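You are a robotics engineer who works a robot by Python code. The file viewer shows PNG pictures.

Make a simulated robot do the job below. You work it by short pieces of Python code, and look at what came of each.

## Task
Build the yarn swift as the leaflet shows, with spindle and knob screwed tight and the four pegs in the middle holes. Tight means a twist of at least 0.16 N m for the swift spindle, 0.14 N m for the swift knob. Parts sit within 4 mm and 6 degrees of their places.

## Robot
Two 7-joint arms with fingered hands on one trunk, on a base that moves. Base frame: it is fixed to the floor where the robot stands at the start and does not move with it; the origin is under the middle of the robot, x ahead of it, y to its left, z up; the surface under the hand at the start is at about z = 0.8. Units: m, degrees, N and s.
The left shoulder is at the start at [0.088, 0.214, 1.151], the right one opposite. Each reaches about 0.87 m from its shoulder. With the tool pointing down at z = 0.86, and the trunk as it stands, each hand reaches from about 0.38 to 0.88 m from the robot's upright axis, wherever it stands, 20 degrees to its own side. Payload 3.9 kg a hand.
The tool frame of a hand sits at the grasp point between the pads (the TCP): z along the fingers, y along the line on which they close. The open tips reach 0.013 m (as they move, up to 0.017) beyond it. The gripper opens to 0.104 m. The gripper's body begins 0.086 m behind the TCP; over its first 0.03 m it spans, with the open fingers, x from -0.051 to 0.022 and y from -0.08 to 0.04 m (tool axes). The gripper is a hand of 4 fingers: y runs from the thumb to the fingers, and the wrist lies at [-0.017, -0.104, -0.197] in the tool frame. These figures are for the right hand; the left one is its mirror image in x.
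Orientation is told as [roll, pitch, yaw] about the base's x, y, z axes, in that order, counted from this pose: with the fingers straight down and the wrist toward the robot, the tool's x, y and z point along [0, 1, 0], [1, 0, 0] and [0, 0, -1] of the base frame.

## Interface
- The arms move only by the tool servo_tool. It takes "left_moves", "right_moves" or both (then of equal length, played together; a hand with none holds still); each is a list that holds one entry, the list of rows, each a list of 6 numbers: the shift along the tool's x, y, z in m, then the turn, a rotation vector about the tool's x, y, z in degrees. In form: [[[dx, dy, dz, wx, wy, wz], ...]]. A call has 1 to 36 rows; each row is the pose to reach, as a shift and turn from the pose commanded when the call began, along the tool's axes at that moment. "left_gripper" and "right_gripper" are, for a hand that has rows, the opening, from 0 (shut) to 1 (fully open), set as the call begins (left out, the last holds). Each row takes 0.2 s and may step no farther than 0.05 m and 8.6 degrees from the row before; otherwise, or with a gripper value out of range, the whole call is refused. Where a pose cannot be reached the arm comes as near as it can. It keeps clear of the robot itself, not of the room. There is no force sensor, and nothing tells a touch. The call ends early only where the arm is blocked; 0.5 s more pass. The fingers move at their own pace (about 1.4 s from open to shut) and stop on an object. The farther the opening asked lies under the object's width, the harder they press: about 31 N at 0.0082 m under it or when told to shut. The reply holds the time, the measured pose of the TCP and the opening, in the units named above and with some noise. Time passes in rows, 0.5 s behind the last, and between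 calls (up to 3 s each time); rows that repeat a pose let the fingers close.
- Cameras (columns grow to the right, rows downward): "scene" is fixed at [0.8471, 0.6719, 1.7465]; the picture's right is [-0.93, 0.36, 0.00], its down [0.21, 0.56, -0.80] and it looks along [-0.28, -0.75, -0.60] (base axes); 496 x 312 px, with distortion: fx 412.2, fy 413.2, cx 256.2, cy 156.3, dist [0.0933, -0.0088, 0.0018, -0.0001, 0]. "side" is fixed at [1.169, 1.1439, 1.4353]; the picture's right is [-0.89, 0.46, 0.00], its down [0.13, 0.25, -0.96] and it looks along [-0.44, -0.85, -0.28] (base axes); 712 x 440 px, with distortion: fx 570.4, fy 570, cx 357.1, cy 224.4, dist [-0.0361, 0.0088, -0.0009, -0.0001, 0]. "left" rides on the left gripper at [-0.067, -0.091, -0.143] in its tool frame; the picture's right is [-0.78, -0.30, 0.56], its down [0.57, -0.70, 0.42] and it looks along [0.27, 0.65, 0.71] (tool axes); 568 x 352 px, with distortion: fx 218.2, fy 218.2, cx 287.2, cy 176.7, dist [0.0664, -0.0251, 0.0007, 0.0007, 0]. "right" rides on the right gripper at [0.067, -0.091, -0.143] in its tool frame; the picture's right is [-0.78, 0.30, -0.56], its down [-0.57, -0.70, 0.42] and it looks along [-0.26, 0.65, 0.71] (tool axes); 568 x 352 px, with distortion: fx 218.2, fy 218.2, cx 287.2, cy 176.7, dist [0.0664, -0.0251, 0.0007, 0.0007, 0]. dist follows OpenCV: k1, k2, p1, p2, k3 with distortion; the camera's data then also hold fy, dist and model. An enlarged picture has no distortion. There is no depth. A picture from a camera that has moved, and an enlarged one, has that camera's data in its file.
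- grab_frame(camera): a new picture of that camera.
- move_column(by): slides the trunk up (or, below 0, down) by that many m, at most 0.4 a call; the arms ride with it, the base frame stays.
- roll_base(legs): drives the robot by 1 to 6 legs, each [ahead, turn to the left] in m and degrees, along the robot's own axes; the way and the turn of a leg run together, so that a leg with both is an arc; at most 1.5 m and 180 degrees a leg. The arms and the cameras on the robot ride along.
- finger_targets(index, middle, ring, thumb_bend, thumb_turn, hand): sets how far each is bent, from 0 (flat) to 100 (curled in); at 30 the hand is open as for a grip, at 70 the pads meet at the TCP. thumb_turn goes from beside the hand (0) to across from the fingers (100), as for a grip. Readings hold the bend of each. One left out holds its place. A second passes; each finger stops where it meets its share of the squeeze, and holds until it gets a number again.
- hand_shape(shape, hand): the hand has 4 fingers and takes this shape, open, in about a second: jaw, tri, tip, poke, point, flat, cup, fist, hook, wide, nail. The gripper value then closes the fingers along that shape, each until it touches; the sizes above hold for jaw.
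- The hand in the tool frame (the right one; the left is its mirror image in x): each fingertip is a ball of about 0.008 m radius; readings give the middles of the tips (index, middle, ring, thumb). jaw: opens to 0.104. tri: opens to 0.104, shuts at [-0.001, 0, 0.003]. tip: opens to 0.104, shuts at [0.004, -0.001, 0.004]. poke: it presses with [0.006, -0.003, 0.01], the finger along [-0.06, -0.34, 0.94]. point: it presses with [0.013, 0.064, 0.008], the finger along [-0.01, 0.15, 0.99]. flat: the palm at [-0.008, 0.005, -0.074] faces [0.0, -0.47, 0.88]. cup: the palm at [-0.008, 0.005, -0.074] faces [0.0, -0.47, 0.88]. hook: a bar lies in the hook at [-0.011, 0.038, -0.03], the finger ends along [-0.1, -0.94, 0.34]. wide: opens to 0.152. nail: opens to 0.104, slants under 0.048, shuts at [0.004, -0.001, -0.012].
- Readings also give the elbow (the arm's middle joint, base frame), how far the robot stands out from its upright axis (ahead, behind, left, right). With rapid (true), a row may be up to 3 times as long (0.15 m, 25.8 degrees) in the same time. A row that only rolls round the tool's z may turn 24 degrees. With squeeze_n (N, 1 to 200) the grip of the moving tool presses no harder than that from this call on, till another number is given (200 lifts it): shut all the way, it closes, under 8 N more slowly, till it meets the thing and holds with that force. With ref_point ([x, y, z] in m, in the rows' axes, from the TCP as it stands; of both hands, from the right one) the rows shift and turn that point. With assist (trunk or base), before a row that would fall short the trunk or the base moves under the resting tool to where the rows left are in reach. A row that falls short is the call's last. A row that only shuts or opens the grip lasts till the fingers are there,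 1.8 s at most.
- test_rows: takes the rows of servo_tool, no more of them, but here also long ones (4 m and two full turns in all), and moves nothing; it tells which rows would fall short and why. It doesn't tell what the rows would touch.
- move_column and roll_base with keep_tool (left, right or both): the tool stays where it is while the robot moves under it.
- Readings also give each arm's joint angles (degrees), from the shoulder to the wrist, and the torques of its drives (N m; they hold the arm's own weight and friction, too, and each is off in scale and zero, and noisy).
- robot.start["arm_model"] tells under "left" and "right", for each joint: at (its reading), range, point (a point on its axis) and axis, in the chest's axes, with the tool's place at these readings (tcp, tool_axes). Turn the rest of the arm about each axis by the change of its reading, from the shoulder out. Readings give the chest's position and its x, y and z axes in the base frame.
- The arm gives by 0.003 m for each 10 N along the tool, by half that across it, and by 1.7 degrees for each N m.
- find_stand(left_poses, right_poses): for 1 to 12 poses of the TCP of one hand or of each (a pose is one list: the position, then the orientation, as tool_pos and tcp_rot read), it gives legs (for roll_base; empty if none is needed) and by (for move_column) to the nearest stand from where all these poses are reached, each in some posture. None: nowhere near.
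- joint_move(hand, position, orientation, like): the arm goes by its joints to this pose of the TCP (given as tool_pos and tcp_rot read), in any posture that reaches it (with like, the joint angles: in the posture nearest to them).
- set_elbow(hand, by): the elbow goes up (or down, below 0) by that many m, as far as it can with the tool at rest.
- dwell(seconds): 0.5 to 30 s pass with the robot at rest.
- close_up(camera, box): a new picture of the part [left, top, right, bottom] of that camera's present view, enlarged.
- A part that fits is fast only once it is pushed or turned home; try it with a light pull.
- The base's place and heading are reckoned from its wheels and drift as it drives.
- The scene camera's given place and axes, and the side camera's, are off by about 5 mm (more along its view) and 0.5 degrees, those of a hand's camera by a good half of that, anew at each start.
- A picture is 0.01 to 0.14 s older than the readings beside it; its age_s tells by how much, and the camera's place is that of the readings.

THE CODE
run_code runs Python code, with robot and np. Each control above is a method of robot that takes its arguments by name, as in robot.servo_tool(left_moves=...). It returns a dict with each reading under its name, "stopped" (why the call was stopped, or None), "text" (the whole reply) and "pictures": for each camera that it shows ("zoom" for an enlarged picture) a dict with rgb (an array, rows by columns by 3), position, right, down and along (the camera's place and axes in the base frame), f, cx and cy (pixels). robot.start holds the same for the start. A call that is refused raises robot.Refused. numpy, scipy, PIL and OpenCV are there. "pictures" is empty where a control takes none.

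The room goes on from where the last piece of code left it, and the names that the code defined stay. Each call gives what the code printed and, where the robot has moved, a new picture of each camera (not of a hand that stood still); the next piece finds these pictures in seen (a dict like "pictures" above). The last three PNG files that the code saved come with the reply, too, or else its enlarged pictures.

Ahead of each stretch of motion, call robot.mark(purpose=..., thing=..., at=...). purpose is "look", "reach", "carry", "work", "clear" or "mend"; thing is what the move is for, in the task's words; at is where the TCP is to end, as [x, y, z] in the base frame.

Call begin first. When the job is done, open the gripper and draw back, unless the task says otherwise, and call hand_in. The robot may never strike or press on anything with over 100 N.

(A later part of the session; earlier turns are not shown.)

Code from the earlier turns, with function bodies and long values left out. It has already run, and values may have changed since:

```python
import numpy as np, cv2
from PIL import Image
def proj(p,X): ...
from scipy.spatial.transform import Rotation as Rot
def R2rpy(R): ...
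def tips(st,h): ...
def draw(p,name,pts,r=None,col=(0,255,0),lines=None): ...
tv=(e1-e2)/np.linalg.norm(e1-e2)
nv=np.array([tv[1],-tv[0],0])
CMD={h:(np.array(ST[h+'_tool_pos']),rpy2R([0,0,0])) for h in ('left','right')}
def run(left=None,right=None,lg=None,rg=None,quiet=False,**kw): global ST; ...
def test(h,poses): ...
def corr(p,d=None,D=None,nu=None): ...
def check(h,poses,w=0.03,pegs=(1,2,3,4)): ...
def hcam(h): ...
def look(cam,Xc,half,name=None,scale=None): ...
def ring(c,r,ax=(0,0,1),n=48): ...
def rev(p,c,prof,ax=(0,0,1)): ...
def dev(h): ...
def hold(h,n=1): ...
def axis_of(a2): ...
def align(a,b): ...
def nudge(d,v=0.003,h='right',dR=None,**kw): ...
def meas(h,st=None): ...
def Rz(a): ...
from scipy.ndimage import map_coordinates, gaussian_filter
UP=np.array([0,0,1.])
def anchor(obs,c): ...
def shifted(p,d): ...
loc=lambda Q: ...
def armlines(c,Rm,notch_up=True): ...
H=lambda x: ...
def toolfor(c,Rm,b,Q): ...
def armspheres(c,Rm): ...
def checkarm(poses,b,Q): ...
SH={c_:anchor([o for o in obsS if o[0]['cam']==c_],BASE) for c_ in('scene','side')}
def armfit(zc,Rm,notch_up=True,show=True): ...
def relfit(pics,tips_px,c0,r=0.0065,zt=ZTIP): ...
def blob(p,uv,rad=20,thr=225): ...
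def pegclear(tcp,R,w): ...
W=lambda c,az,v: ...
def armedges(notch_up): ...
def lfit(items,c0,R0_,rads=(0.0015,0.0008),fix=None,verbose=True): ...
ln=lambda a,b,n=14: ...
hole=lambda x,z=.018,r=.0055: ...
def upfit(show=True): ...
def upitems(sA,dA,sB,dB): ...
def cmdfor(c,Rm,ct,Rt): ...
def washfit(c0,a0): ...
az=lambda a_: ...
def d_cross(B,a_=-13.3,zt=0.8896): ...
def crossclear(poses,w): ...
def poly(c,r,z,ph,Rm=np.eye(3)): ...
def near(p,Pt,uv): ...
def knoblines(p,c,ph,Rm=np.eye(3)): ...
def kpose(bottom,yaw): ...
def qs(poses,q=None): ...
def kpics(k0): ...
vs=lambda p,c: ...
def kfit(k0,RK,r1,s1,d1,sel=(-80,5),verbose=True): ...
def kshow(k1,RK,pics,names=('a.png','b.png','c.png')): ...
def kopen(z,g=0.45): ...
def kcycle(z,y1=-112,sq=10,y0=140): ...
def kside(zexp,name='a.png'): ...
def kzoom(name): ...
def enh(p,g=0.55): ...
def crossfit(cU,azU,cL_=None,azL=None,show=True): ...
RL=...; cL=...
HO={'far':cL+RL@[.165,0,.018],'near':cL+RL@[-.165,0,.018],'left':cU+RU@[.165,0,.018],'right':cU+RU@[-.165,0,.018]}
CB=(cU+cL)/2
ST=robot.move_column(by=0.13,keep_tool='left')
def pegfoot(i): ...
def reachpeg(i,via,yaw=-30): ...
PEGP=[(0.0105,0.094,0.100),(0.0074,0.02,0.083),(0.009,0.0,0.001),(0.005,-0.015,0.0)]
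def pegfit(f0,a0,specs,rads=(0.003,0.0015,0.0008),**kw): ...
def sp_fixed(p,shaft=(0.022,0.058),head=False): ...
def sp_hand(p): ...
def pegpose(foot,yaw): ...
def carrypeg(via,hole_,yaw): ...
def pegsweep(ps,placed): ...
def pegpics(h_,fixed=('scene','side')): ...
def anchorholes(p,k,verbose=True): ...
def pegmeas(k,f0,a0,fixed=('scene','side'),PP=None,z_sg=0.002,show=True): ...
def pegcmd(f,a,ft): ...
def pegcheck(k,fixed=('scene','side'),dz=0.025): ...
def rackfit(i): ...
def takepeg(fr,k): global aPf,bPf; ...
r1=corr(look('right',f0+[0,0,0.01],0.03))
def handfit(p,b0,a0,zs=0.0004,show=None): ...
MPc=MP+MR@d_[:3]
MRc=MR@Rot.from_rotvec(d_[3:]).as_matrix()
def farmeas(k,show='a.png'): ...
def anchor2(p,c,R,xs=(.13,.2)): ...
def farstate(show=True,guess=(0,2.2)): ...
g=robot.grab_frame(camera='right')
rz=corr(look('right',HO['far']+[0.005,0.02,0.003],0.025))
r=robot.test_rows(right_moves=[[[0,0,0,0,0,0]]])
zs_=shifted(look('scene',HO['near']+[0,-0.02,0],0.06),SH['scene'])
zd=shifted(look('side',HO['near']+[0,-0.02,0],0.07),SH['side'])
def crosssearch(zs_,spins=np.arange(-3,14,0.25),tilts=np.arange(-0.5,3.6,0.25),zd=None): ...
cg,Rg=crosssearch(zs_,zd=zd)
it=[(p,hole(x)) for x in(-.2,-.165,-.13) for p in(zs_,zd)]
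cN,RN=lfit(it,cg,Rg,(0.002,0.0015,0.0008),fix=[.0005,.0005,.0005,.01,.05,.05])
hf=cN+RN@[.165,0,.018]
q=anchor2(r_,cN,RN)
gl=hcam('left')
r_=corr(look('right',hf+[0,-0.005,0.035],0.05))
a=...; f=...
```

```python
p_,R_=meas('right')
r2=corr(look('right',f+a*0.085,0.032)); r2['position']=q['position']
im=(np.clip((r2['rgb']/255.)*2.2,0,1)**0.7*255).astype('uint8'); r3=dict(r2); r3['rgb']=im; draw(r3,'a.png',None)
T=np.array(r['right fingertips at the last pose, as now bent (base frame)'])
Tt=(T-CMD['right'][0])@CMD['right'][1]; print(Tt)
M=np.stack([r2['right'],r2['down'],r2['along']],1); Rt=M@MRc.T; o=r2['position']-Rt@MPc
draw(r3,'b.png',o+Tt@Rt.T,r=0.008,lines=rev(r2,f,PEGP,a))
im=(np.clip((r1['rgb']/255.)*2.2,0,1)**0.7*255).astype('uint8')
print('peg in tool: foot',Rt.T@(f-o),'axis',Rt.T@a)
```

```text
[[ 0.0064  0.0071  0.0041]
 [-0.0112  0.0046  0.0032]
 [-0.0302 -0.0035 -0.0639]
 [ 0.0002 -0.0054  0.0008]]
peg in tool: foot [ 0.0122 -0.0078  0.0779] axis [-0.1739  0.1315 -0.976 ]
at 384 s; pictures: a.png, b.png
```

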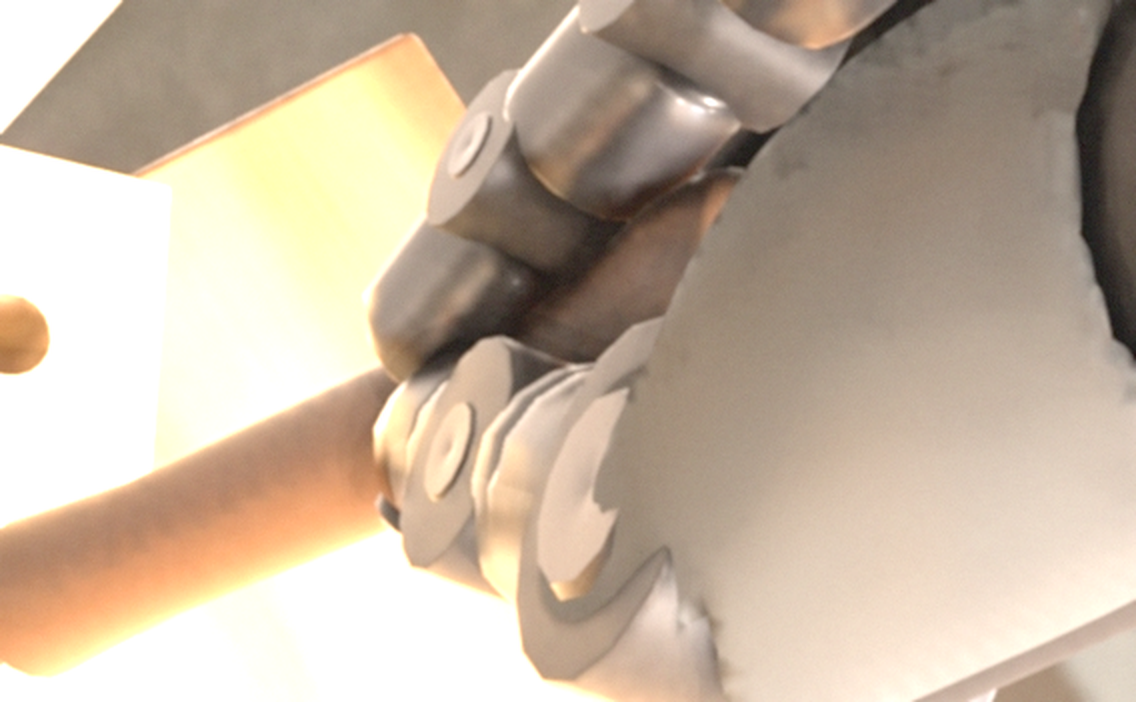

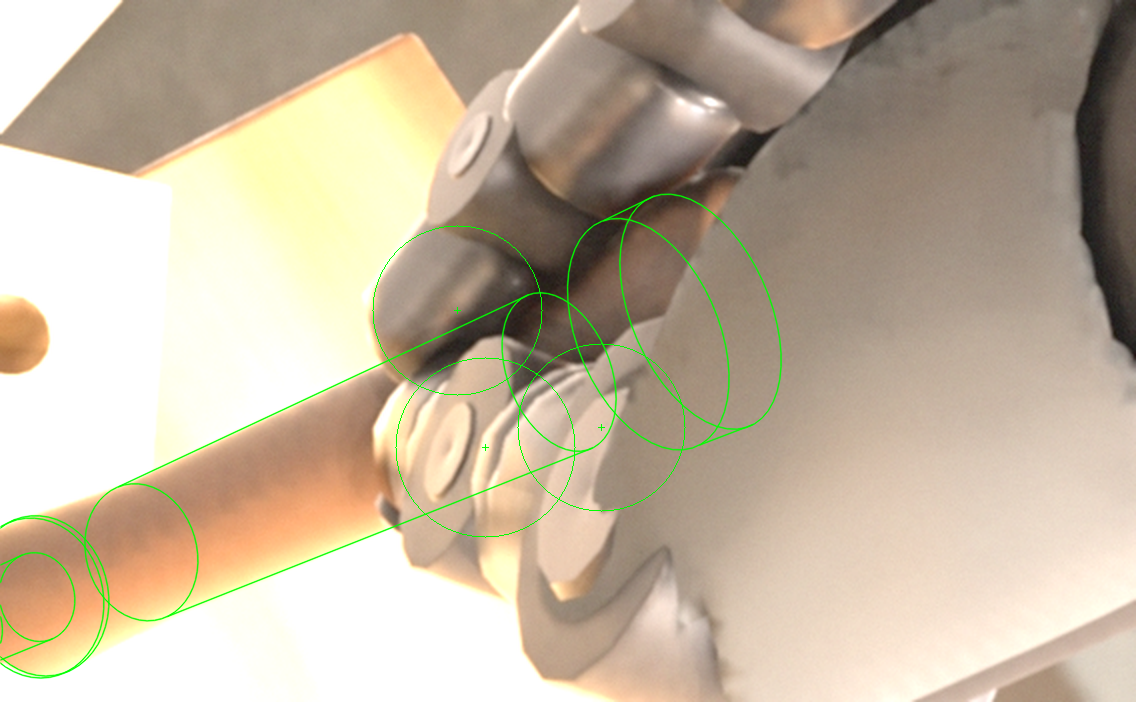

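```python
r4=corr(look('right',f+a*0.097+[0,0,0.003],0.022)); r4['position']=q['position']
acc=r4['rgb'].astype(float)
print(acc.mean())
im=(np.clip((acc/255.)*1.8,0,1)**0.75*255).astype('uint8'); r5=dict(r4); r5['rgb']=im; draw(r5,'a.png',None)
cam=q['position']; dF=(f-cam)/np.linalg.norm(f-cam); nrm=np.cross(dF,a); nrm/=np.linalg.norm(nrm)
Hc=hf-[0,0,0.0015]; Hc=Hc-nrm*((Hc-cam)@nrm); print('hole off the sight plane mm',((hf-[0,0,0.0015]-cam)@nrm)*1000)
C=[]
for s in np.arange(0.232,0.246,0.001):
    F=cam+dF*s; ax=(F-Hc)/np.linalg.norm(F-Hc); b=Rt.T@(F-o); at=Rt.T@ax; g=b+at*((0.003-b[2])/at[2])
    dist=[np.linalg.norm(np.cross(t-b,at)) for t in Tt[[0,1,3]]]
    print('range %.3f foot z %.4f tilt %.1f tenon in %.1f grip'%(s,F[2],np.degrees(np.arccos(ax[2])),(0.016-(F[2]-hf[2])/ax[2])*1000),g.round(4),'tips dist',np.round(np.array(dist)*1000,1)); C.append((np.degrees(np.arccos(ax[2])),F,ax))
prof=[(0.0074,0.06),(0.0074,0.083),(0.0105,0.094),(0.0105,0.100),(0.0085,0.1022)]
def outline(p,F,ax):
    e=np.cross(F-p['position'],ax); e/=np.linalg.norm(e)
    return [np.array([F+ax*z+sg*e*r_ for r_,z in prof]) for sg in(-1,1)]+[ring(F+ax*0.1022,0.0085,ax,48)]
L=[]
for t in (13,19,26):
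    c=min(C,key=lambda c:abs(c[0]-t)); print(c[0]); L+=outline(r4,c[1],c[2])
draw(r5,'b.png',None,lines=L)
```

```text
92.40508841271752
hole off the sight plane mm -0.022366504500260096
range 0.232 foot z 0.9048 tilt 4.8 tenon in 0.8 grip [ 0.0085 -0.0098  0.003 ] tips dist [17.  24.4  9.1]
range 0.233 foot z 0.9038 tilt 6.0 tenon in 1.7 grip [ 0.007  -0.0079  0.003 ] tips dist [15.  22.   6.9]
range 0.234 foot z 0.9029 tilt 7.5 tenon in 2.5 grip [ 0.0053 -0.0057  0.003 ] tips dist [12.9 19.3  4.7]
range 0.235 foot z 0.9020 tilt 9.4 tenon in 3.4 grip [ 0.0033 -0.0033  0.003 ] tips dist [10.9 16.3  3.6]
range 0.236 foot z 0.9011 tilt 11.6 tenon in 4.2 grip [ 0.0011 -0.0006  0.003 ] tips dist [ 9.3 13.1  5.2]
range 0.237 foot z 0.9002 tilt 14.2 tenon in 5.0 grip [-0.0015  0.0026  0.003 ] tips dist [8.9 9.7 8.5]
range 0.238 foot z 0.8993 tilt 17.1 tenon in 5.8 grip [-0.0044  0.0063  0.003 ] tips dist [10.4  6.9 12.8]
range 0.239 foot z 0.8984 tilt 20.5 tenon in 6.6 grip [-0.008   0.0107  0.003 ] tips dist [13.7  6.9 17.7]
range 0.240 foot z 0.8975 tilt 24.4 tenon in 7.3 grip [-0.0122  0.0159  0.003 ] tips dist [18.3 10.7 23.4]
range 0.241 foot z 0.8966 tilt 28.8 tenon in 8.0 grip [-0.0173  0.0223  0.003 ] tips dist [24.  16.6 29.7]
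range 0.242 foot z 0.8957 tilt 33.8 tenon in 8.7 grip [-0.0237  0.0302  0.003 ] tips dist [30.6 23.7 36.6]
range 0.243 foot z 0.8948 tilt 39.4 tenon in 9.3 grip [-0.0319  0.0403  0.003 ] tips dist [37.9 31.7 44.1]
range 0.244 foot z 0.8939 tilt 45.6 tenon in 9.9 grip [-0.0427  0.0537  0.003 ] tips dist [45.6 40.3 51.8]
range 0.245 foot z 0.8930 tilt 52.3 tenon in 10.5 grip [-0.0576  0.0722  0.003 ] tips dist [53.5 49.1 59.6]
14.168446705841733
20.493264791352775
24.36025277030649
at 384 s; pictures: a.png, b.png
```

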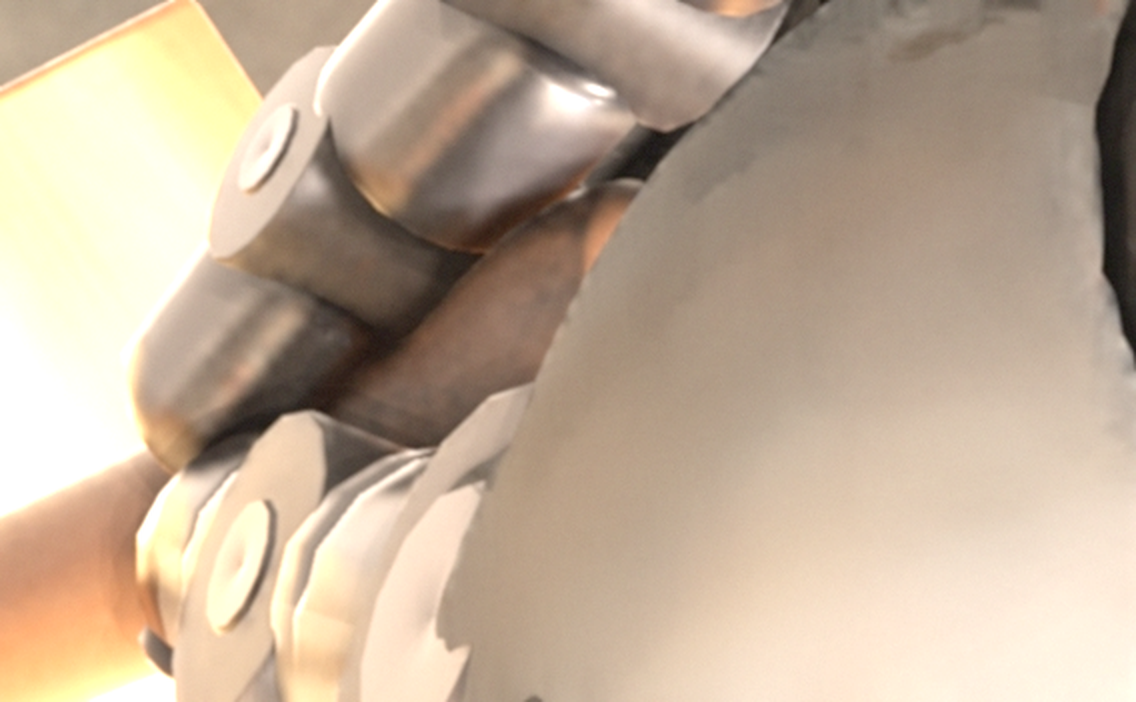

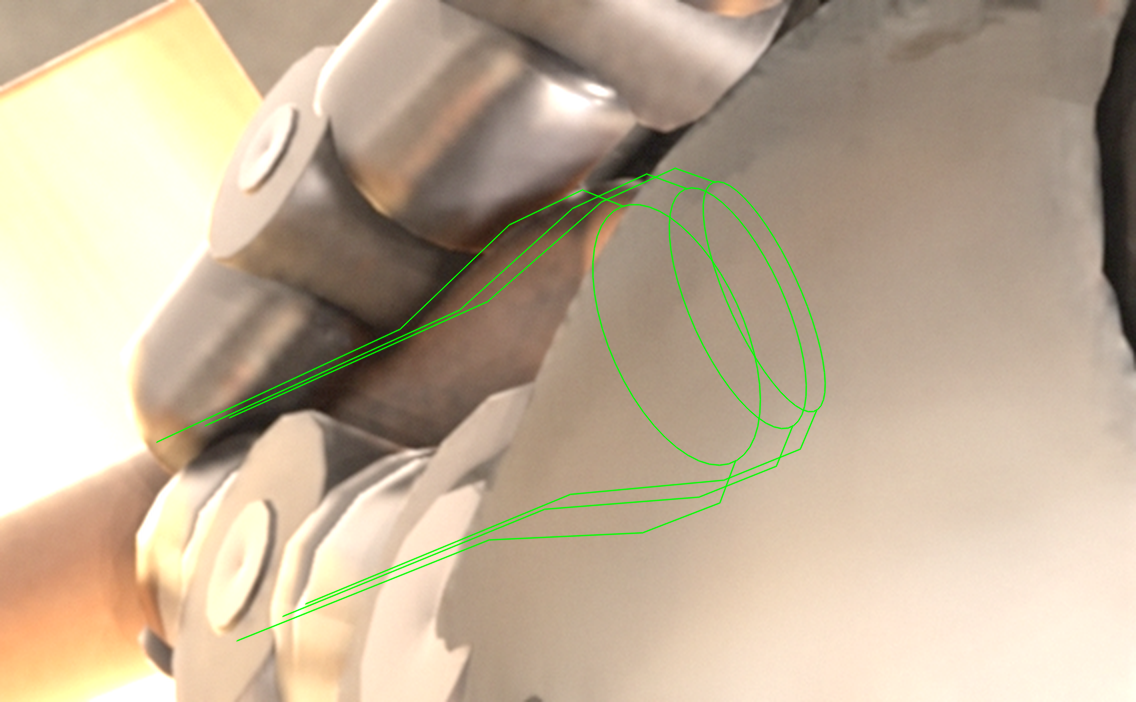

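```python
c=min(C,key=lambda c:abs(c[0]-14.2)); F,ax=c[1],c[2]
rr=corr(look('right',hf,0.05)); shift=q['position']-rr['position']
Hm=F-ax*((F[2]-(hf[2]-0.002))/ax[2]); print(F,ax,Hm-hf,shift,dev('right'))
piv=Hm-shift-dev('right')
pc,Rc=CMD['right']; rv=Rot.from_matrix(align(ax,UP)).as_rotvec(); print(np.degrees(rv))
ss=np.array([0.06,0.2,0.36,0.52,0.68,0.83,0.95,1.0])
ps=[(piv+Rot.from_rotvec(rv*s).apply(pc-piv),Rot.from_rotvec(rv*s).as_matrix()@Rc) for s in ss]
print(ps[-1][0],R2rpy(ps[-1][1])); check('right',ps,0.03,(4,)); test('right',ps); print(qs(ps)[[0,-1]].round())
low=[(ps[-1][0]+[0,0,dz],ps[-1][1]) for dz in(-0.012,0.05)]; check('right',low,0.045,(4,))
print(tv,nv)
```

```text
[ 0.873  -0.2506  0.9002] [ 0.0233 -0.2437  0.9696] [-0.      0.0001 -0.002 ] [ 0.0014  0.0002 -0.0006] [-0.0002 -0.0015 -0.0014]
[-14.1042  -1.3481   0.    ]
[ 0.8695 -0.2423  0.9777] [-12.0878  -9.8327 -28.8124]
rows 8 min clearance leaflet/pegs/wardrobe [0.391 0.439 0.057] at rows [0 3 7] ik err 0.0 q end [ 32.  11. -41.  56. -18. -54.  61.]
every row is in reach
right fingertips at the last pose, as now bent (base frame): [[0.879, -0.241, 0.973], [0.868, -0.255, 0.977], [0.848, -0.25, 1.045], [0.865, -0.24, 0.975]]
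[[ 34.  13. -33.  56.  -1. -50.  49.   0.]
 [ 32.  11. -41.  56. -18. -54.  61.   0.]]
rows 2 min clearance leaflet/pegs/wardrobe [0.412 0.433 0.057] at rows [1 1 0] ik err 0.0 q end [ 31.  12. -37.  66. -16. -61.  54.]
[0.8602 0.5099 0.    ] [ 0.5099 -0.8602  0.    ]
at 384 s; pictures: scene, side, 937_zoom.png
```

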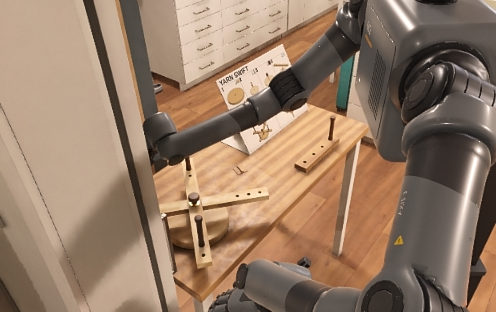

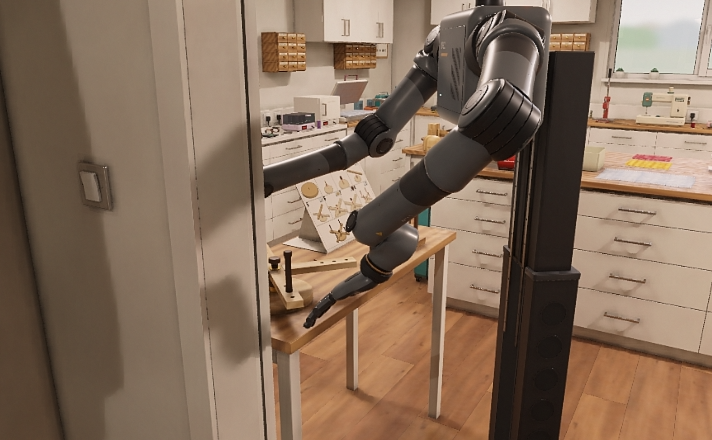

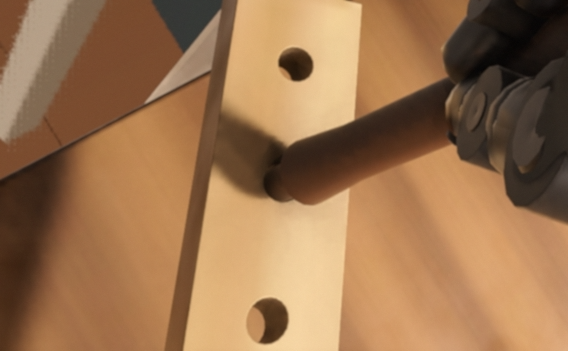

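```python
ps=[(p+RN[:,0]*0.0004*s,R) for (p,R),s in zip(ps,ss)]
robot.mark(purpose='mend',thing='peg',at=list(ps[-1][0]))
s0=ST; bT=Rt.T@(F-o); aT=Rt.T@ax
run(right=ps)
print(ST['right_fingertips'],ST['right_bend'])
def crossnow(show=None):
    global cN,RN
    h_=cN+RN@[-.165,0,.018]
    zs_=shifted(look('scene',h_,0.06),SH['scene']); zd=shifted(look('side',h_,0.07),SH['side'])
    cg,Rg=crosssearch(zs_,spins=np.arange(-3,16,0.25),zd=zd)
    cN,RN=lfit([(p,hole(x)) for x in(-.2,-.165,-.13) for p in(zs_,zd)],cg,Rg,(0.002,0.0015,0.0008),fix=[.0005,.0005,.0005,.01,.05,.05])
    if show: draw(zd,show,None,lines=armlines(cN,RN))
    return cN+RN@[.165,0,.018]
hf=crossnow('c.png'); print('far hole',hf)
r_=corr(look('right',hf+[0,0,0.02],0.06)); draw(r_,'a.png',None,lines=armlines(cN,RN))
rz=corr(look('right',hf+[0,0,0.004],0.02)); draw(rz,'b.png',None)
```

```text
right t=385.5 pos [ 0.8703 -0.2441  0.9769] rot [-11.9, -9.9, -29.1] dev mm [ 0.4 -1.7 -0.8] deg [ 0.19 -0.19 -0.22] w 0.0015 
   q [33.6, 12.8, -44.4, 56.3, -15.7, -54.5, 63.7] tau [14.66, 1.26, 4.15, 6.55, -1.27, 0.37, 0.08] elbow [0.4244, -0.1848, 1.2257] chest z 1.4514 stopped None
[[0.0069, 0.0054, 0.0038], [-0.0114, 0.0048, 0.0039], [-0.0306, -0.0038, -0.0642], [0.0, -0.0065, 0.0011]] [70.0, 71.0, 100.0, 68.0, 100.0]
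spin,tilt (np.float64(6.0), np.float64(0.25))
c-BASE mm [ 2.91 12.16 46.28] z 0.8718 rpy [ 0.96 -0.11 -7.47] med res 0.13 sd [0.08 0.35 0.24] [0.31 0.09 0.12]
far hole [ 0.8729 -0.2464  0.8901]
at 386 s; pictures: scene, right, side, c.png, a.png, b.png
```

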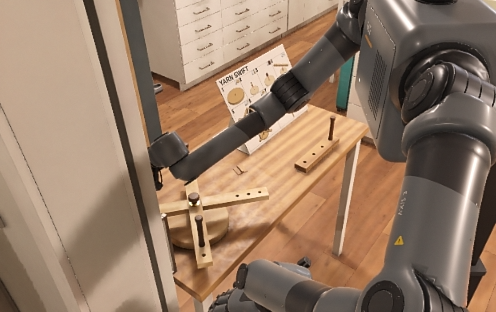

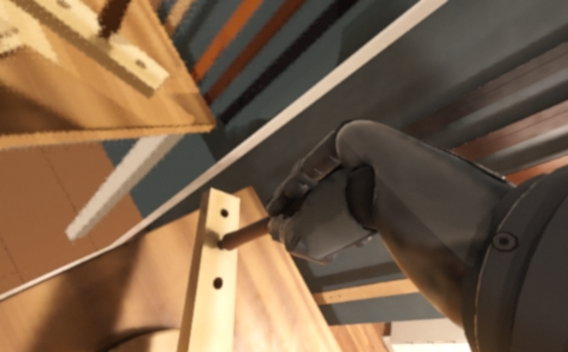

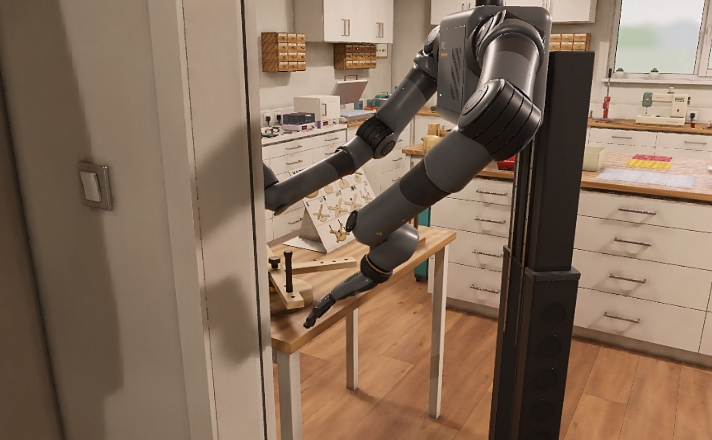

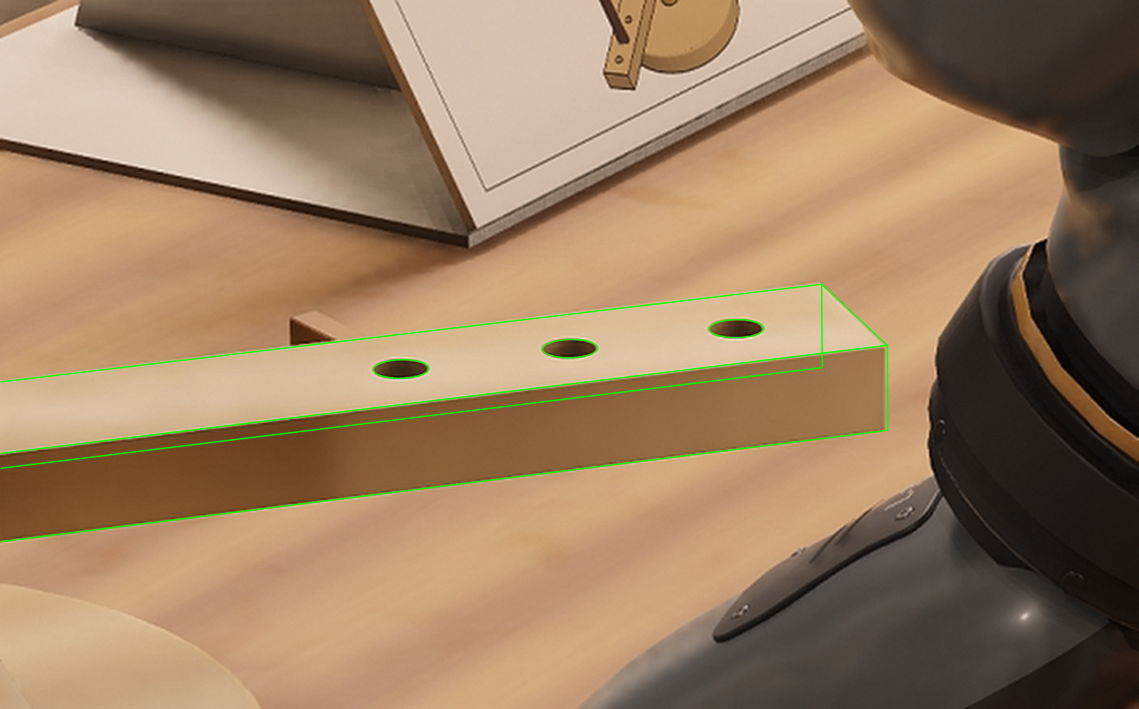

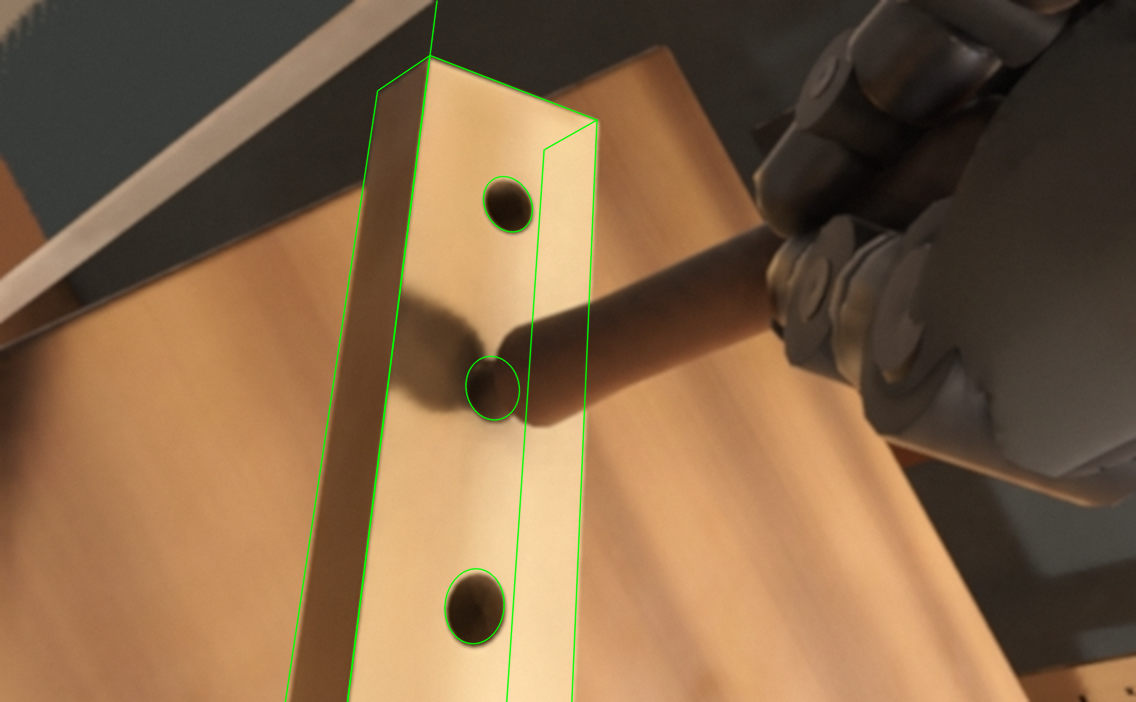

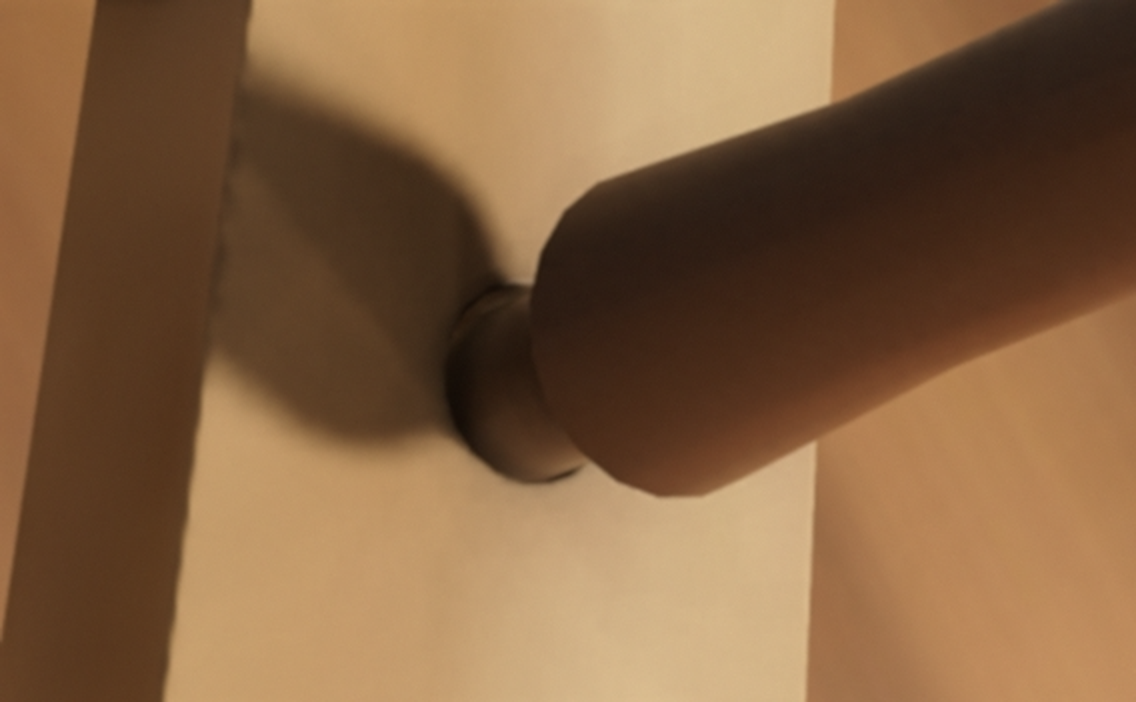

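```python
def farnow(b0,a0,show='a.png'):
    hf=cN+RN@[.165,0,.018]
    q=anchor2(corr(look('right',hf+[0,0,0.01],0.06)),cN,RN); b,a,o,R=handfit(q,b0,a0); f=o+R@b; ax=R@a
    print('tip-hole in arm axes',(RN.T@(f-ax*0.016-hf)*1000).round(2),'foot',(RN.T@(f-hf)*1000).round(2),'axis in arm axes',(RN.T@ax).round(3),'foot in tool',b,'was',b0)
    if show: draw(q,show,None,lines=rev(q,f,PEGP,ax)+[ring(cN+RN@[x,0,.018],0.0055,RN[:,2]) for x in(.13,.165,.2)])
    return f,ax,b,a,q
f,a,b_,a_,q=farnow(bT,aT)
r4=corr(look('right',f+a*0.09,0.025)); r4['position']=q['position']
r5=dict(r4); r5['rgb']=(np.clip((r4['rgb']/255.)*1.8,0,1)**0.75*255).astype('uint8'); draw(r5,'b.png',None,lines=outline(r4,f,a))
```

```text
anchor mm [0.57 0.38 0.17] holes 2 med 0.47
tool foot [ 0.0136 -0.0101  0.0732] axis [-0.2084  0.1737 -0.9625] grip [-0.0015  0.0025] rms 0.42
tip-hole in arm axes [-0.07 -0.58 -3.89] foot [-0.06 -0.44 12.11] axis in arm axes [0.    0.009 1.   ] foot in tool [ 0.0136 -0.0101  0.0732] was [ 0.0133 -0.0096  0.0731]
at 386 s; pictures: a.png, b.png
```

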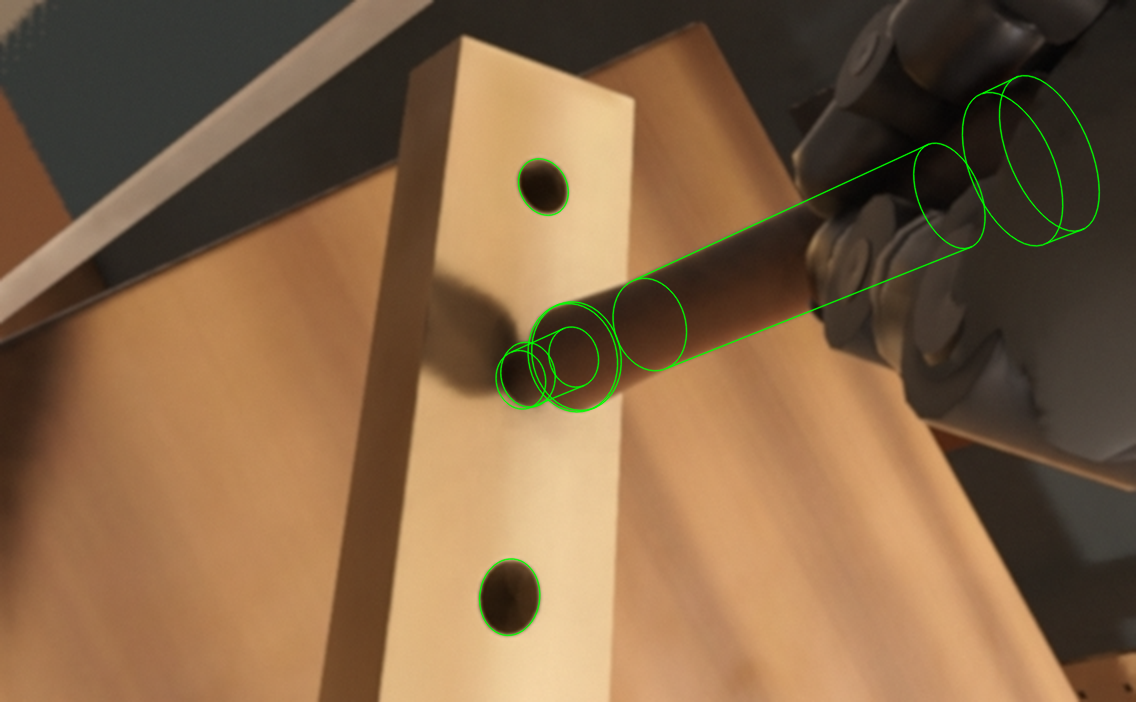

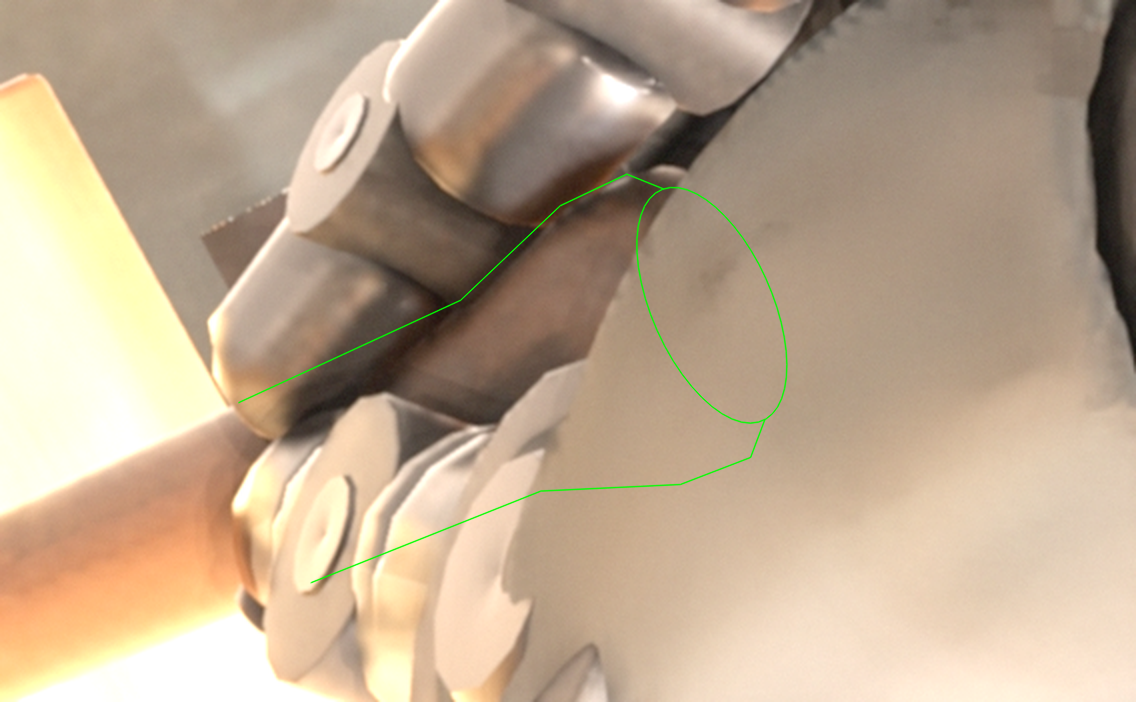

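```python
robot.mark(purpose='carry',thing='peg',at=list(CMD['right'][0]+[0,0,-0.012]))
nudge(RN[:,0]*0.0005+np.array([0,0,-0.007]),v=0.002)
print(ST['right_fingertips'])
hf=crossnow('c.png'); print('far hole',hf)
f,a,b_,a_,q=farnow(b_,a_)
rz=corr(look('right',hf+[0,0,0.004],0.02)); draw(rz,'b.png',None)
```

```text
right t=387.4 pos [ 0.8716 -0.2428  0.9692] rot [-11.7, -9.9, -29.2] dev mm [ 1.2 -0.4 -1.5] deg [ 0.32 -0.23 -0.31] w 0.0012 
   q [33.9, 12.2, -44.8, 54.1, -16.3, -53.2, 64.8] tau [14.89, 1.14, 4.15, 6.49, -1.17, 0.2, 0.08] elbow [0.4255, -0.1806, 1.227] chest z 1.4514 stopped None
[[0.0069, 0.0054, 0.0038], [-0.0115, 0.0048, 0.0038], [-0.0306, -0.0038, -0.0642], [-0.0009, -0.0073, 0.0009]]
spin,tilt (np.float64(6.75), np.float64(0.25))
c-BASE mm [ 2.89 12.15 46.28] z 0.8718 rpy [ 0.93 -0.07 -6.86] med res 0.13 sd [0.08 0.35 0.24] [0.31 0.09 0.12]
far hole [ 0.8732 -0.2446  0.89  ]
anchor mm [ 0.25 -0.8   0.51] holes 2 med 0.52
tool foot [ 0.0145 -0.0113  0.0732] axis [-0.2243  0.1852 -0.9568] grip [-0.0019  0.0022] rms 0.70
tip-hole in arm axes [ -0.09  -0.03 -11.52] foot [-0.02 -0.24  4.48] axis in arm axes [ 0.004 -0.013  1.   ] foot in tool [ 0.0145 -0.0113  0.0732] was [ 0.0136 -0.0101  0.0732]
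at 387 s; pictures: scene, right, side, c.png, a.png, b.png
```

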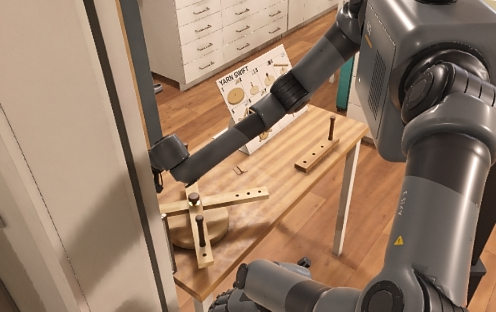

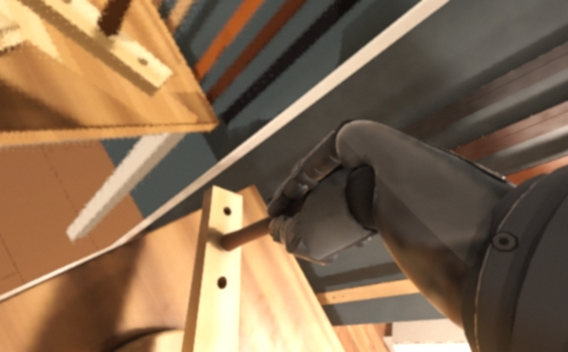

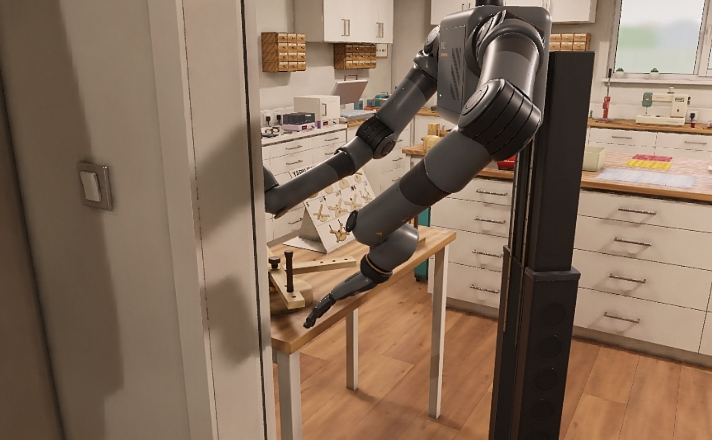

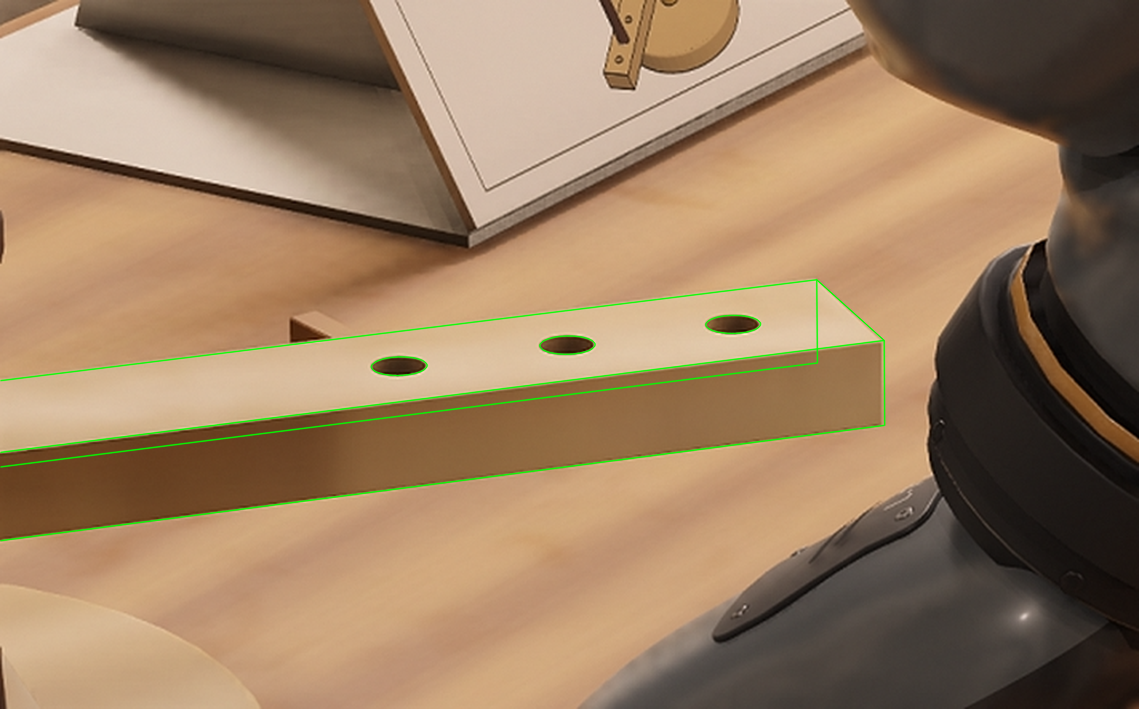

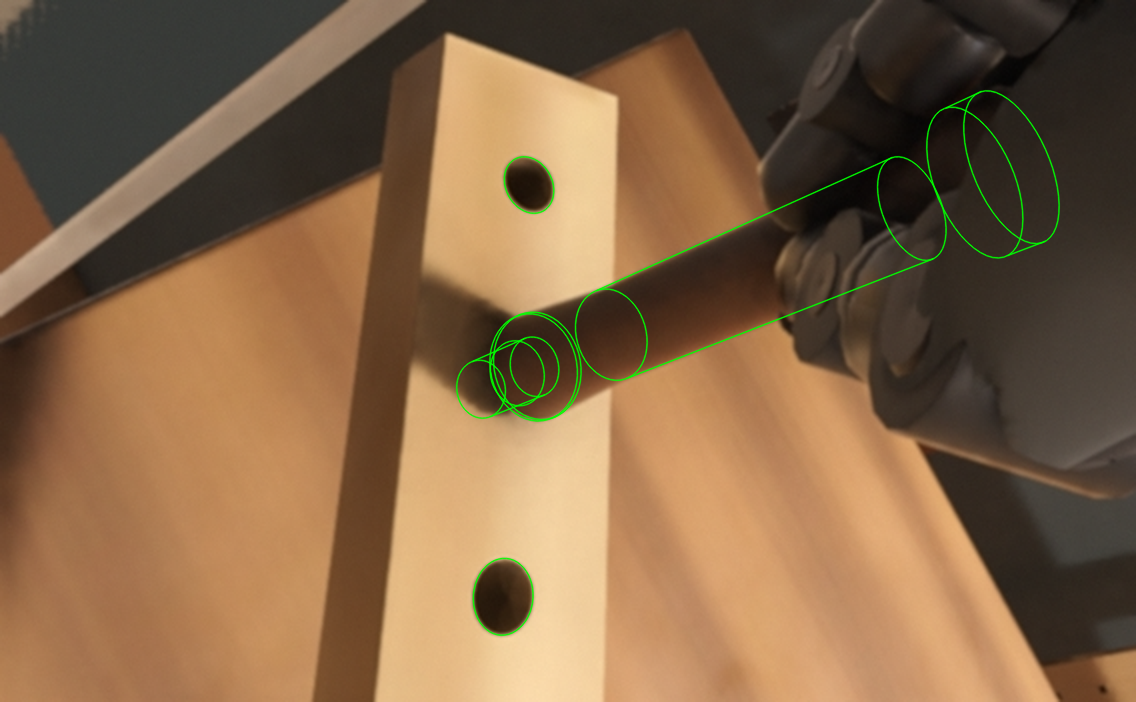

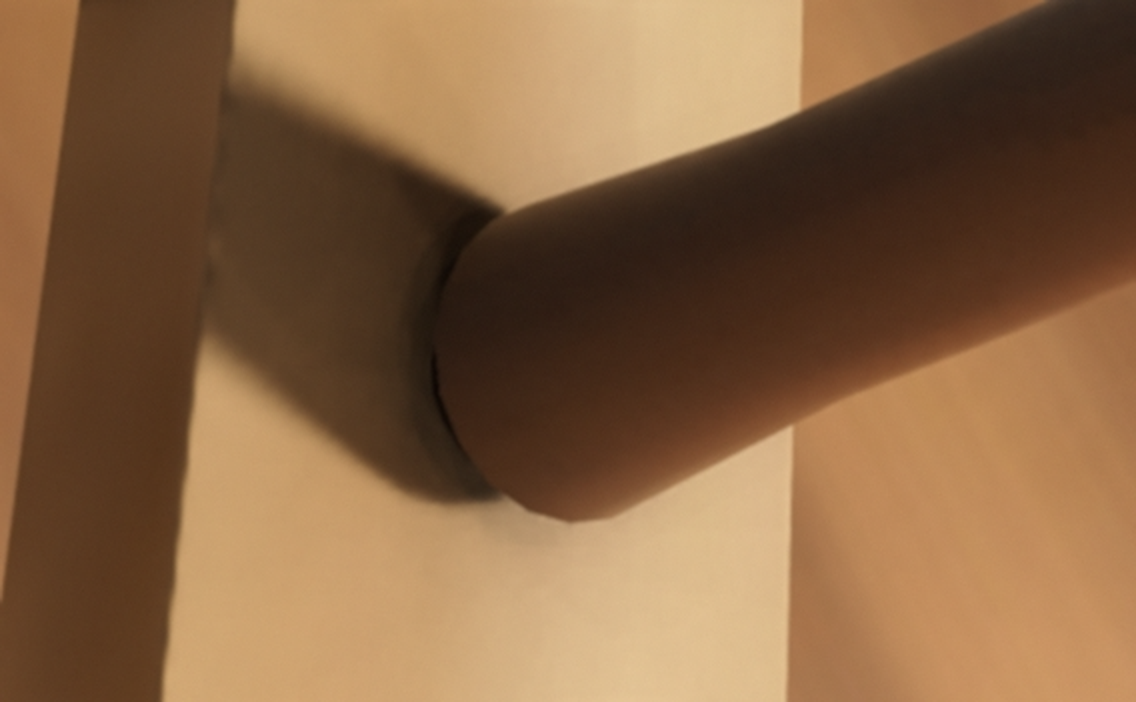

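```python
nudge(np.array([0,0,-0.0045]),v=0.002)
hf=crossnow(); f,a,b_,a_,q=farnow(b_,a_,show=None)
gap=(RN.T@(f-hf))[2]
if gap<0.003:
    robot.mark(purpose='clear',thing='peg',at=list(CMD['right'][0]))
    run(right=hold('right'),rg=0.42)
    print(tips(ST,'right'))
    hf=crossnow('c.png'); print('far hole',hf)
    q=anchor2(corr(look('right',hf+[0,0,0.04],0.07)),cN,RN); draw(q,'a.png',None,lines=rev(q,hf,PEGP,RN[:,2])+[ring(cN+RN@[x,0,.018],0.0055,RN[:,2]) for x in(.13,.2)])
    rz=corr(look('right',hf+[0,0,0.004],0.02)); draw(rz,'b.png',None)
```

```text
right t=388.5 pos [ 0.8703 -0.2432  0.9661] rot [-11.7, -10.0, -29.2] dev mm [-0.1 -0.8 -0.1] deg [ 0.26 -0.29 -0.31] w 0.0 
   q [33.8, 12.1, -44.9, 53.5, -16.6, -52.6, 65.3] tau [14.02, 0.59, 4.32, 6.07, -1.12, 0.15, 0.05] elbow [0.4278, -0.1835, 1.2262] chest z 1.4514 stopped None
spin,tilt (np.float64(6.75), np.float64(0.25))
c-BASE mm [ 2.8 12.  46.1] z 0.8716 rpy [ 0.9   0.08 -6.85] med res 0.13 sd [0.08 0.34 0.24] [0.31 0.09 0.12]
anchor mm [ 1.05 -0.4  -0.67] holes 2 med 0.55
tool foot [ 0.0159 -0.0114  0.0732] axis [-0.25    0.1803 -0.9513] grip [-0.0024  0.0018] rms 0.91
tip-hole in arm axes [ -0.16   0.89 -15.44] foot [-0.38  0.33  0.55] axis in arm axes [-0.013 -0.035  0.999] foot in tool [ 0.0159 -0.0114  0.0732] was [ 0.0145 -0.0113  0.0732]
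right t=389.9 pos [ 0.87   -0.2433  0.9662] rot [-11.8, -9.8, -29.2] dev mm [-0.4 -0.8 -0. ] deg [ 0.28 -0.14 -0.32] w 0.0455 
   q [33.8, 12.0, -44.9, 53.5, -16.5, -52.7, 65.2] tau [15.32, 0.6, 4.27, 6.4, -1.21, 0.28, 0.03] elbow [0.4278, -0.1835, 1.2262] chest z 1.4514 stopped None
[[ 0.9043 -0.2513  0.9655]
 [ 0.8941 -0.2683  0.9711]
 [ 0.8473 -0.251   1.0246]
 [ 0.8443 -0.2288  0.9575]]
spin,tilt (np.float64(6.25), np.float64(0.25))
c-BASE mm [ 2.81 12.05 46.06] z 0.8716 rpy [ 0.96  0.04 -7.31] med res 0.17 sd [0.08 0.35 0.24] [0.31 0.09 0.12]
far hole [ 0.8729 -0.2461  0.8895]
anchor mm [ 0.76  0.22 -0.3 ] holes 2 med 0.55
at 390 s; pictures: scene, right, side, c.png, a.png, b.png
```

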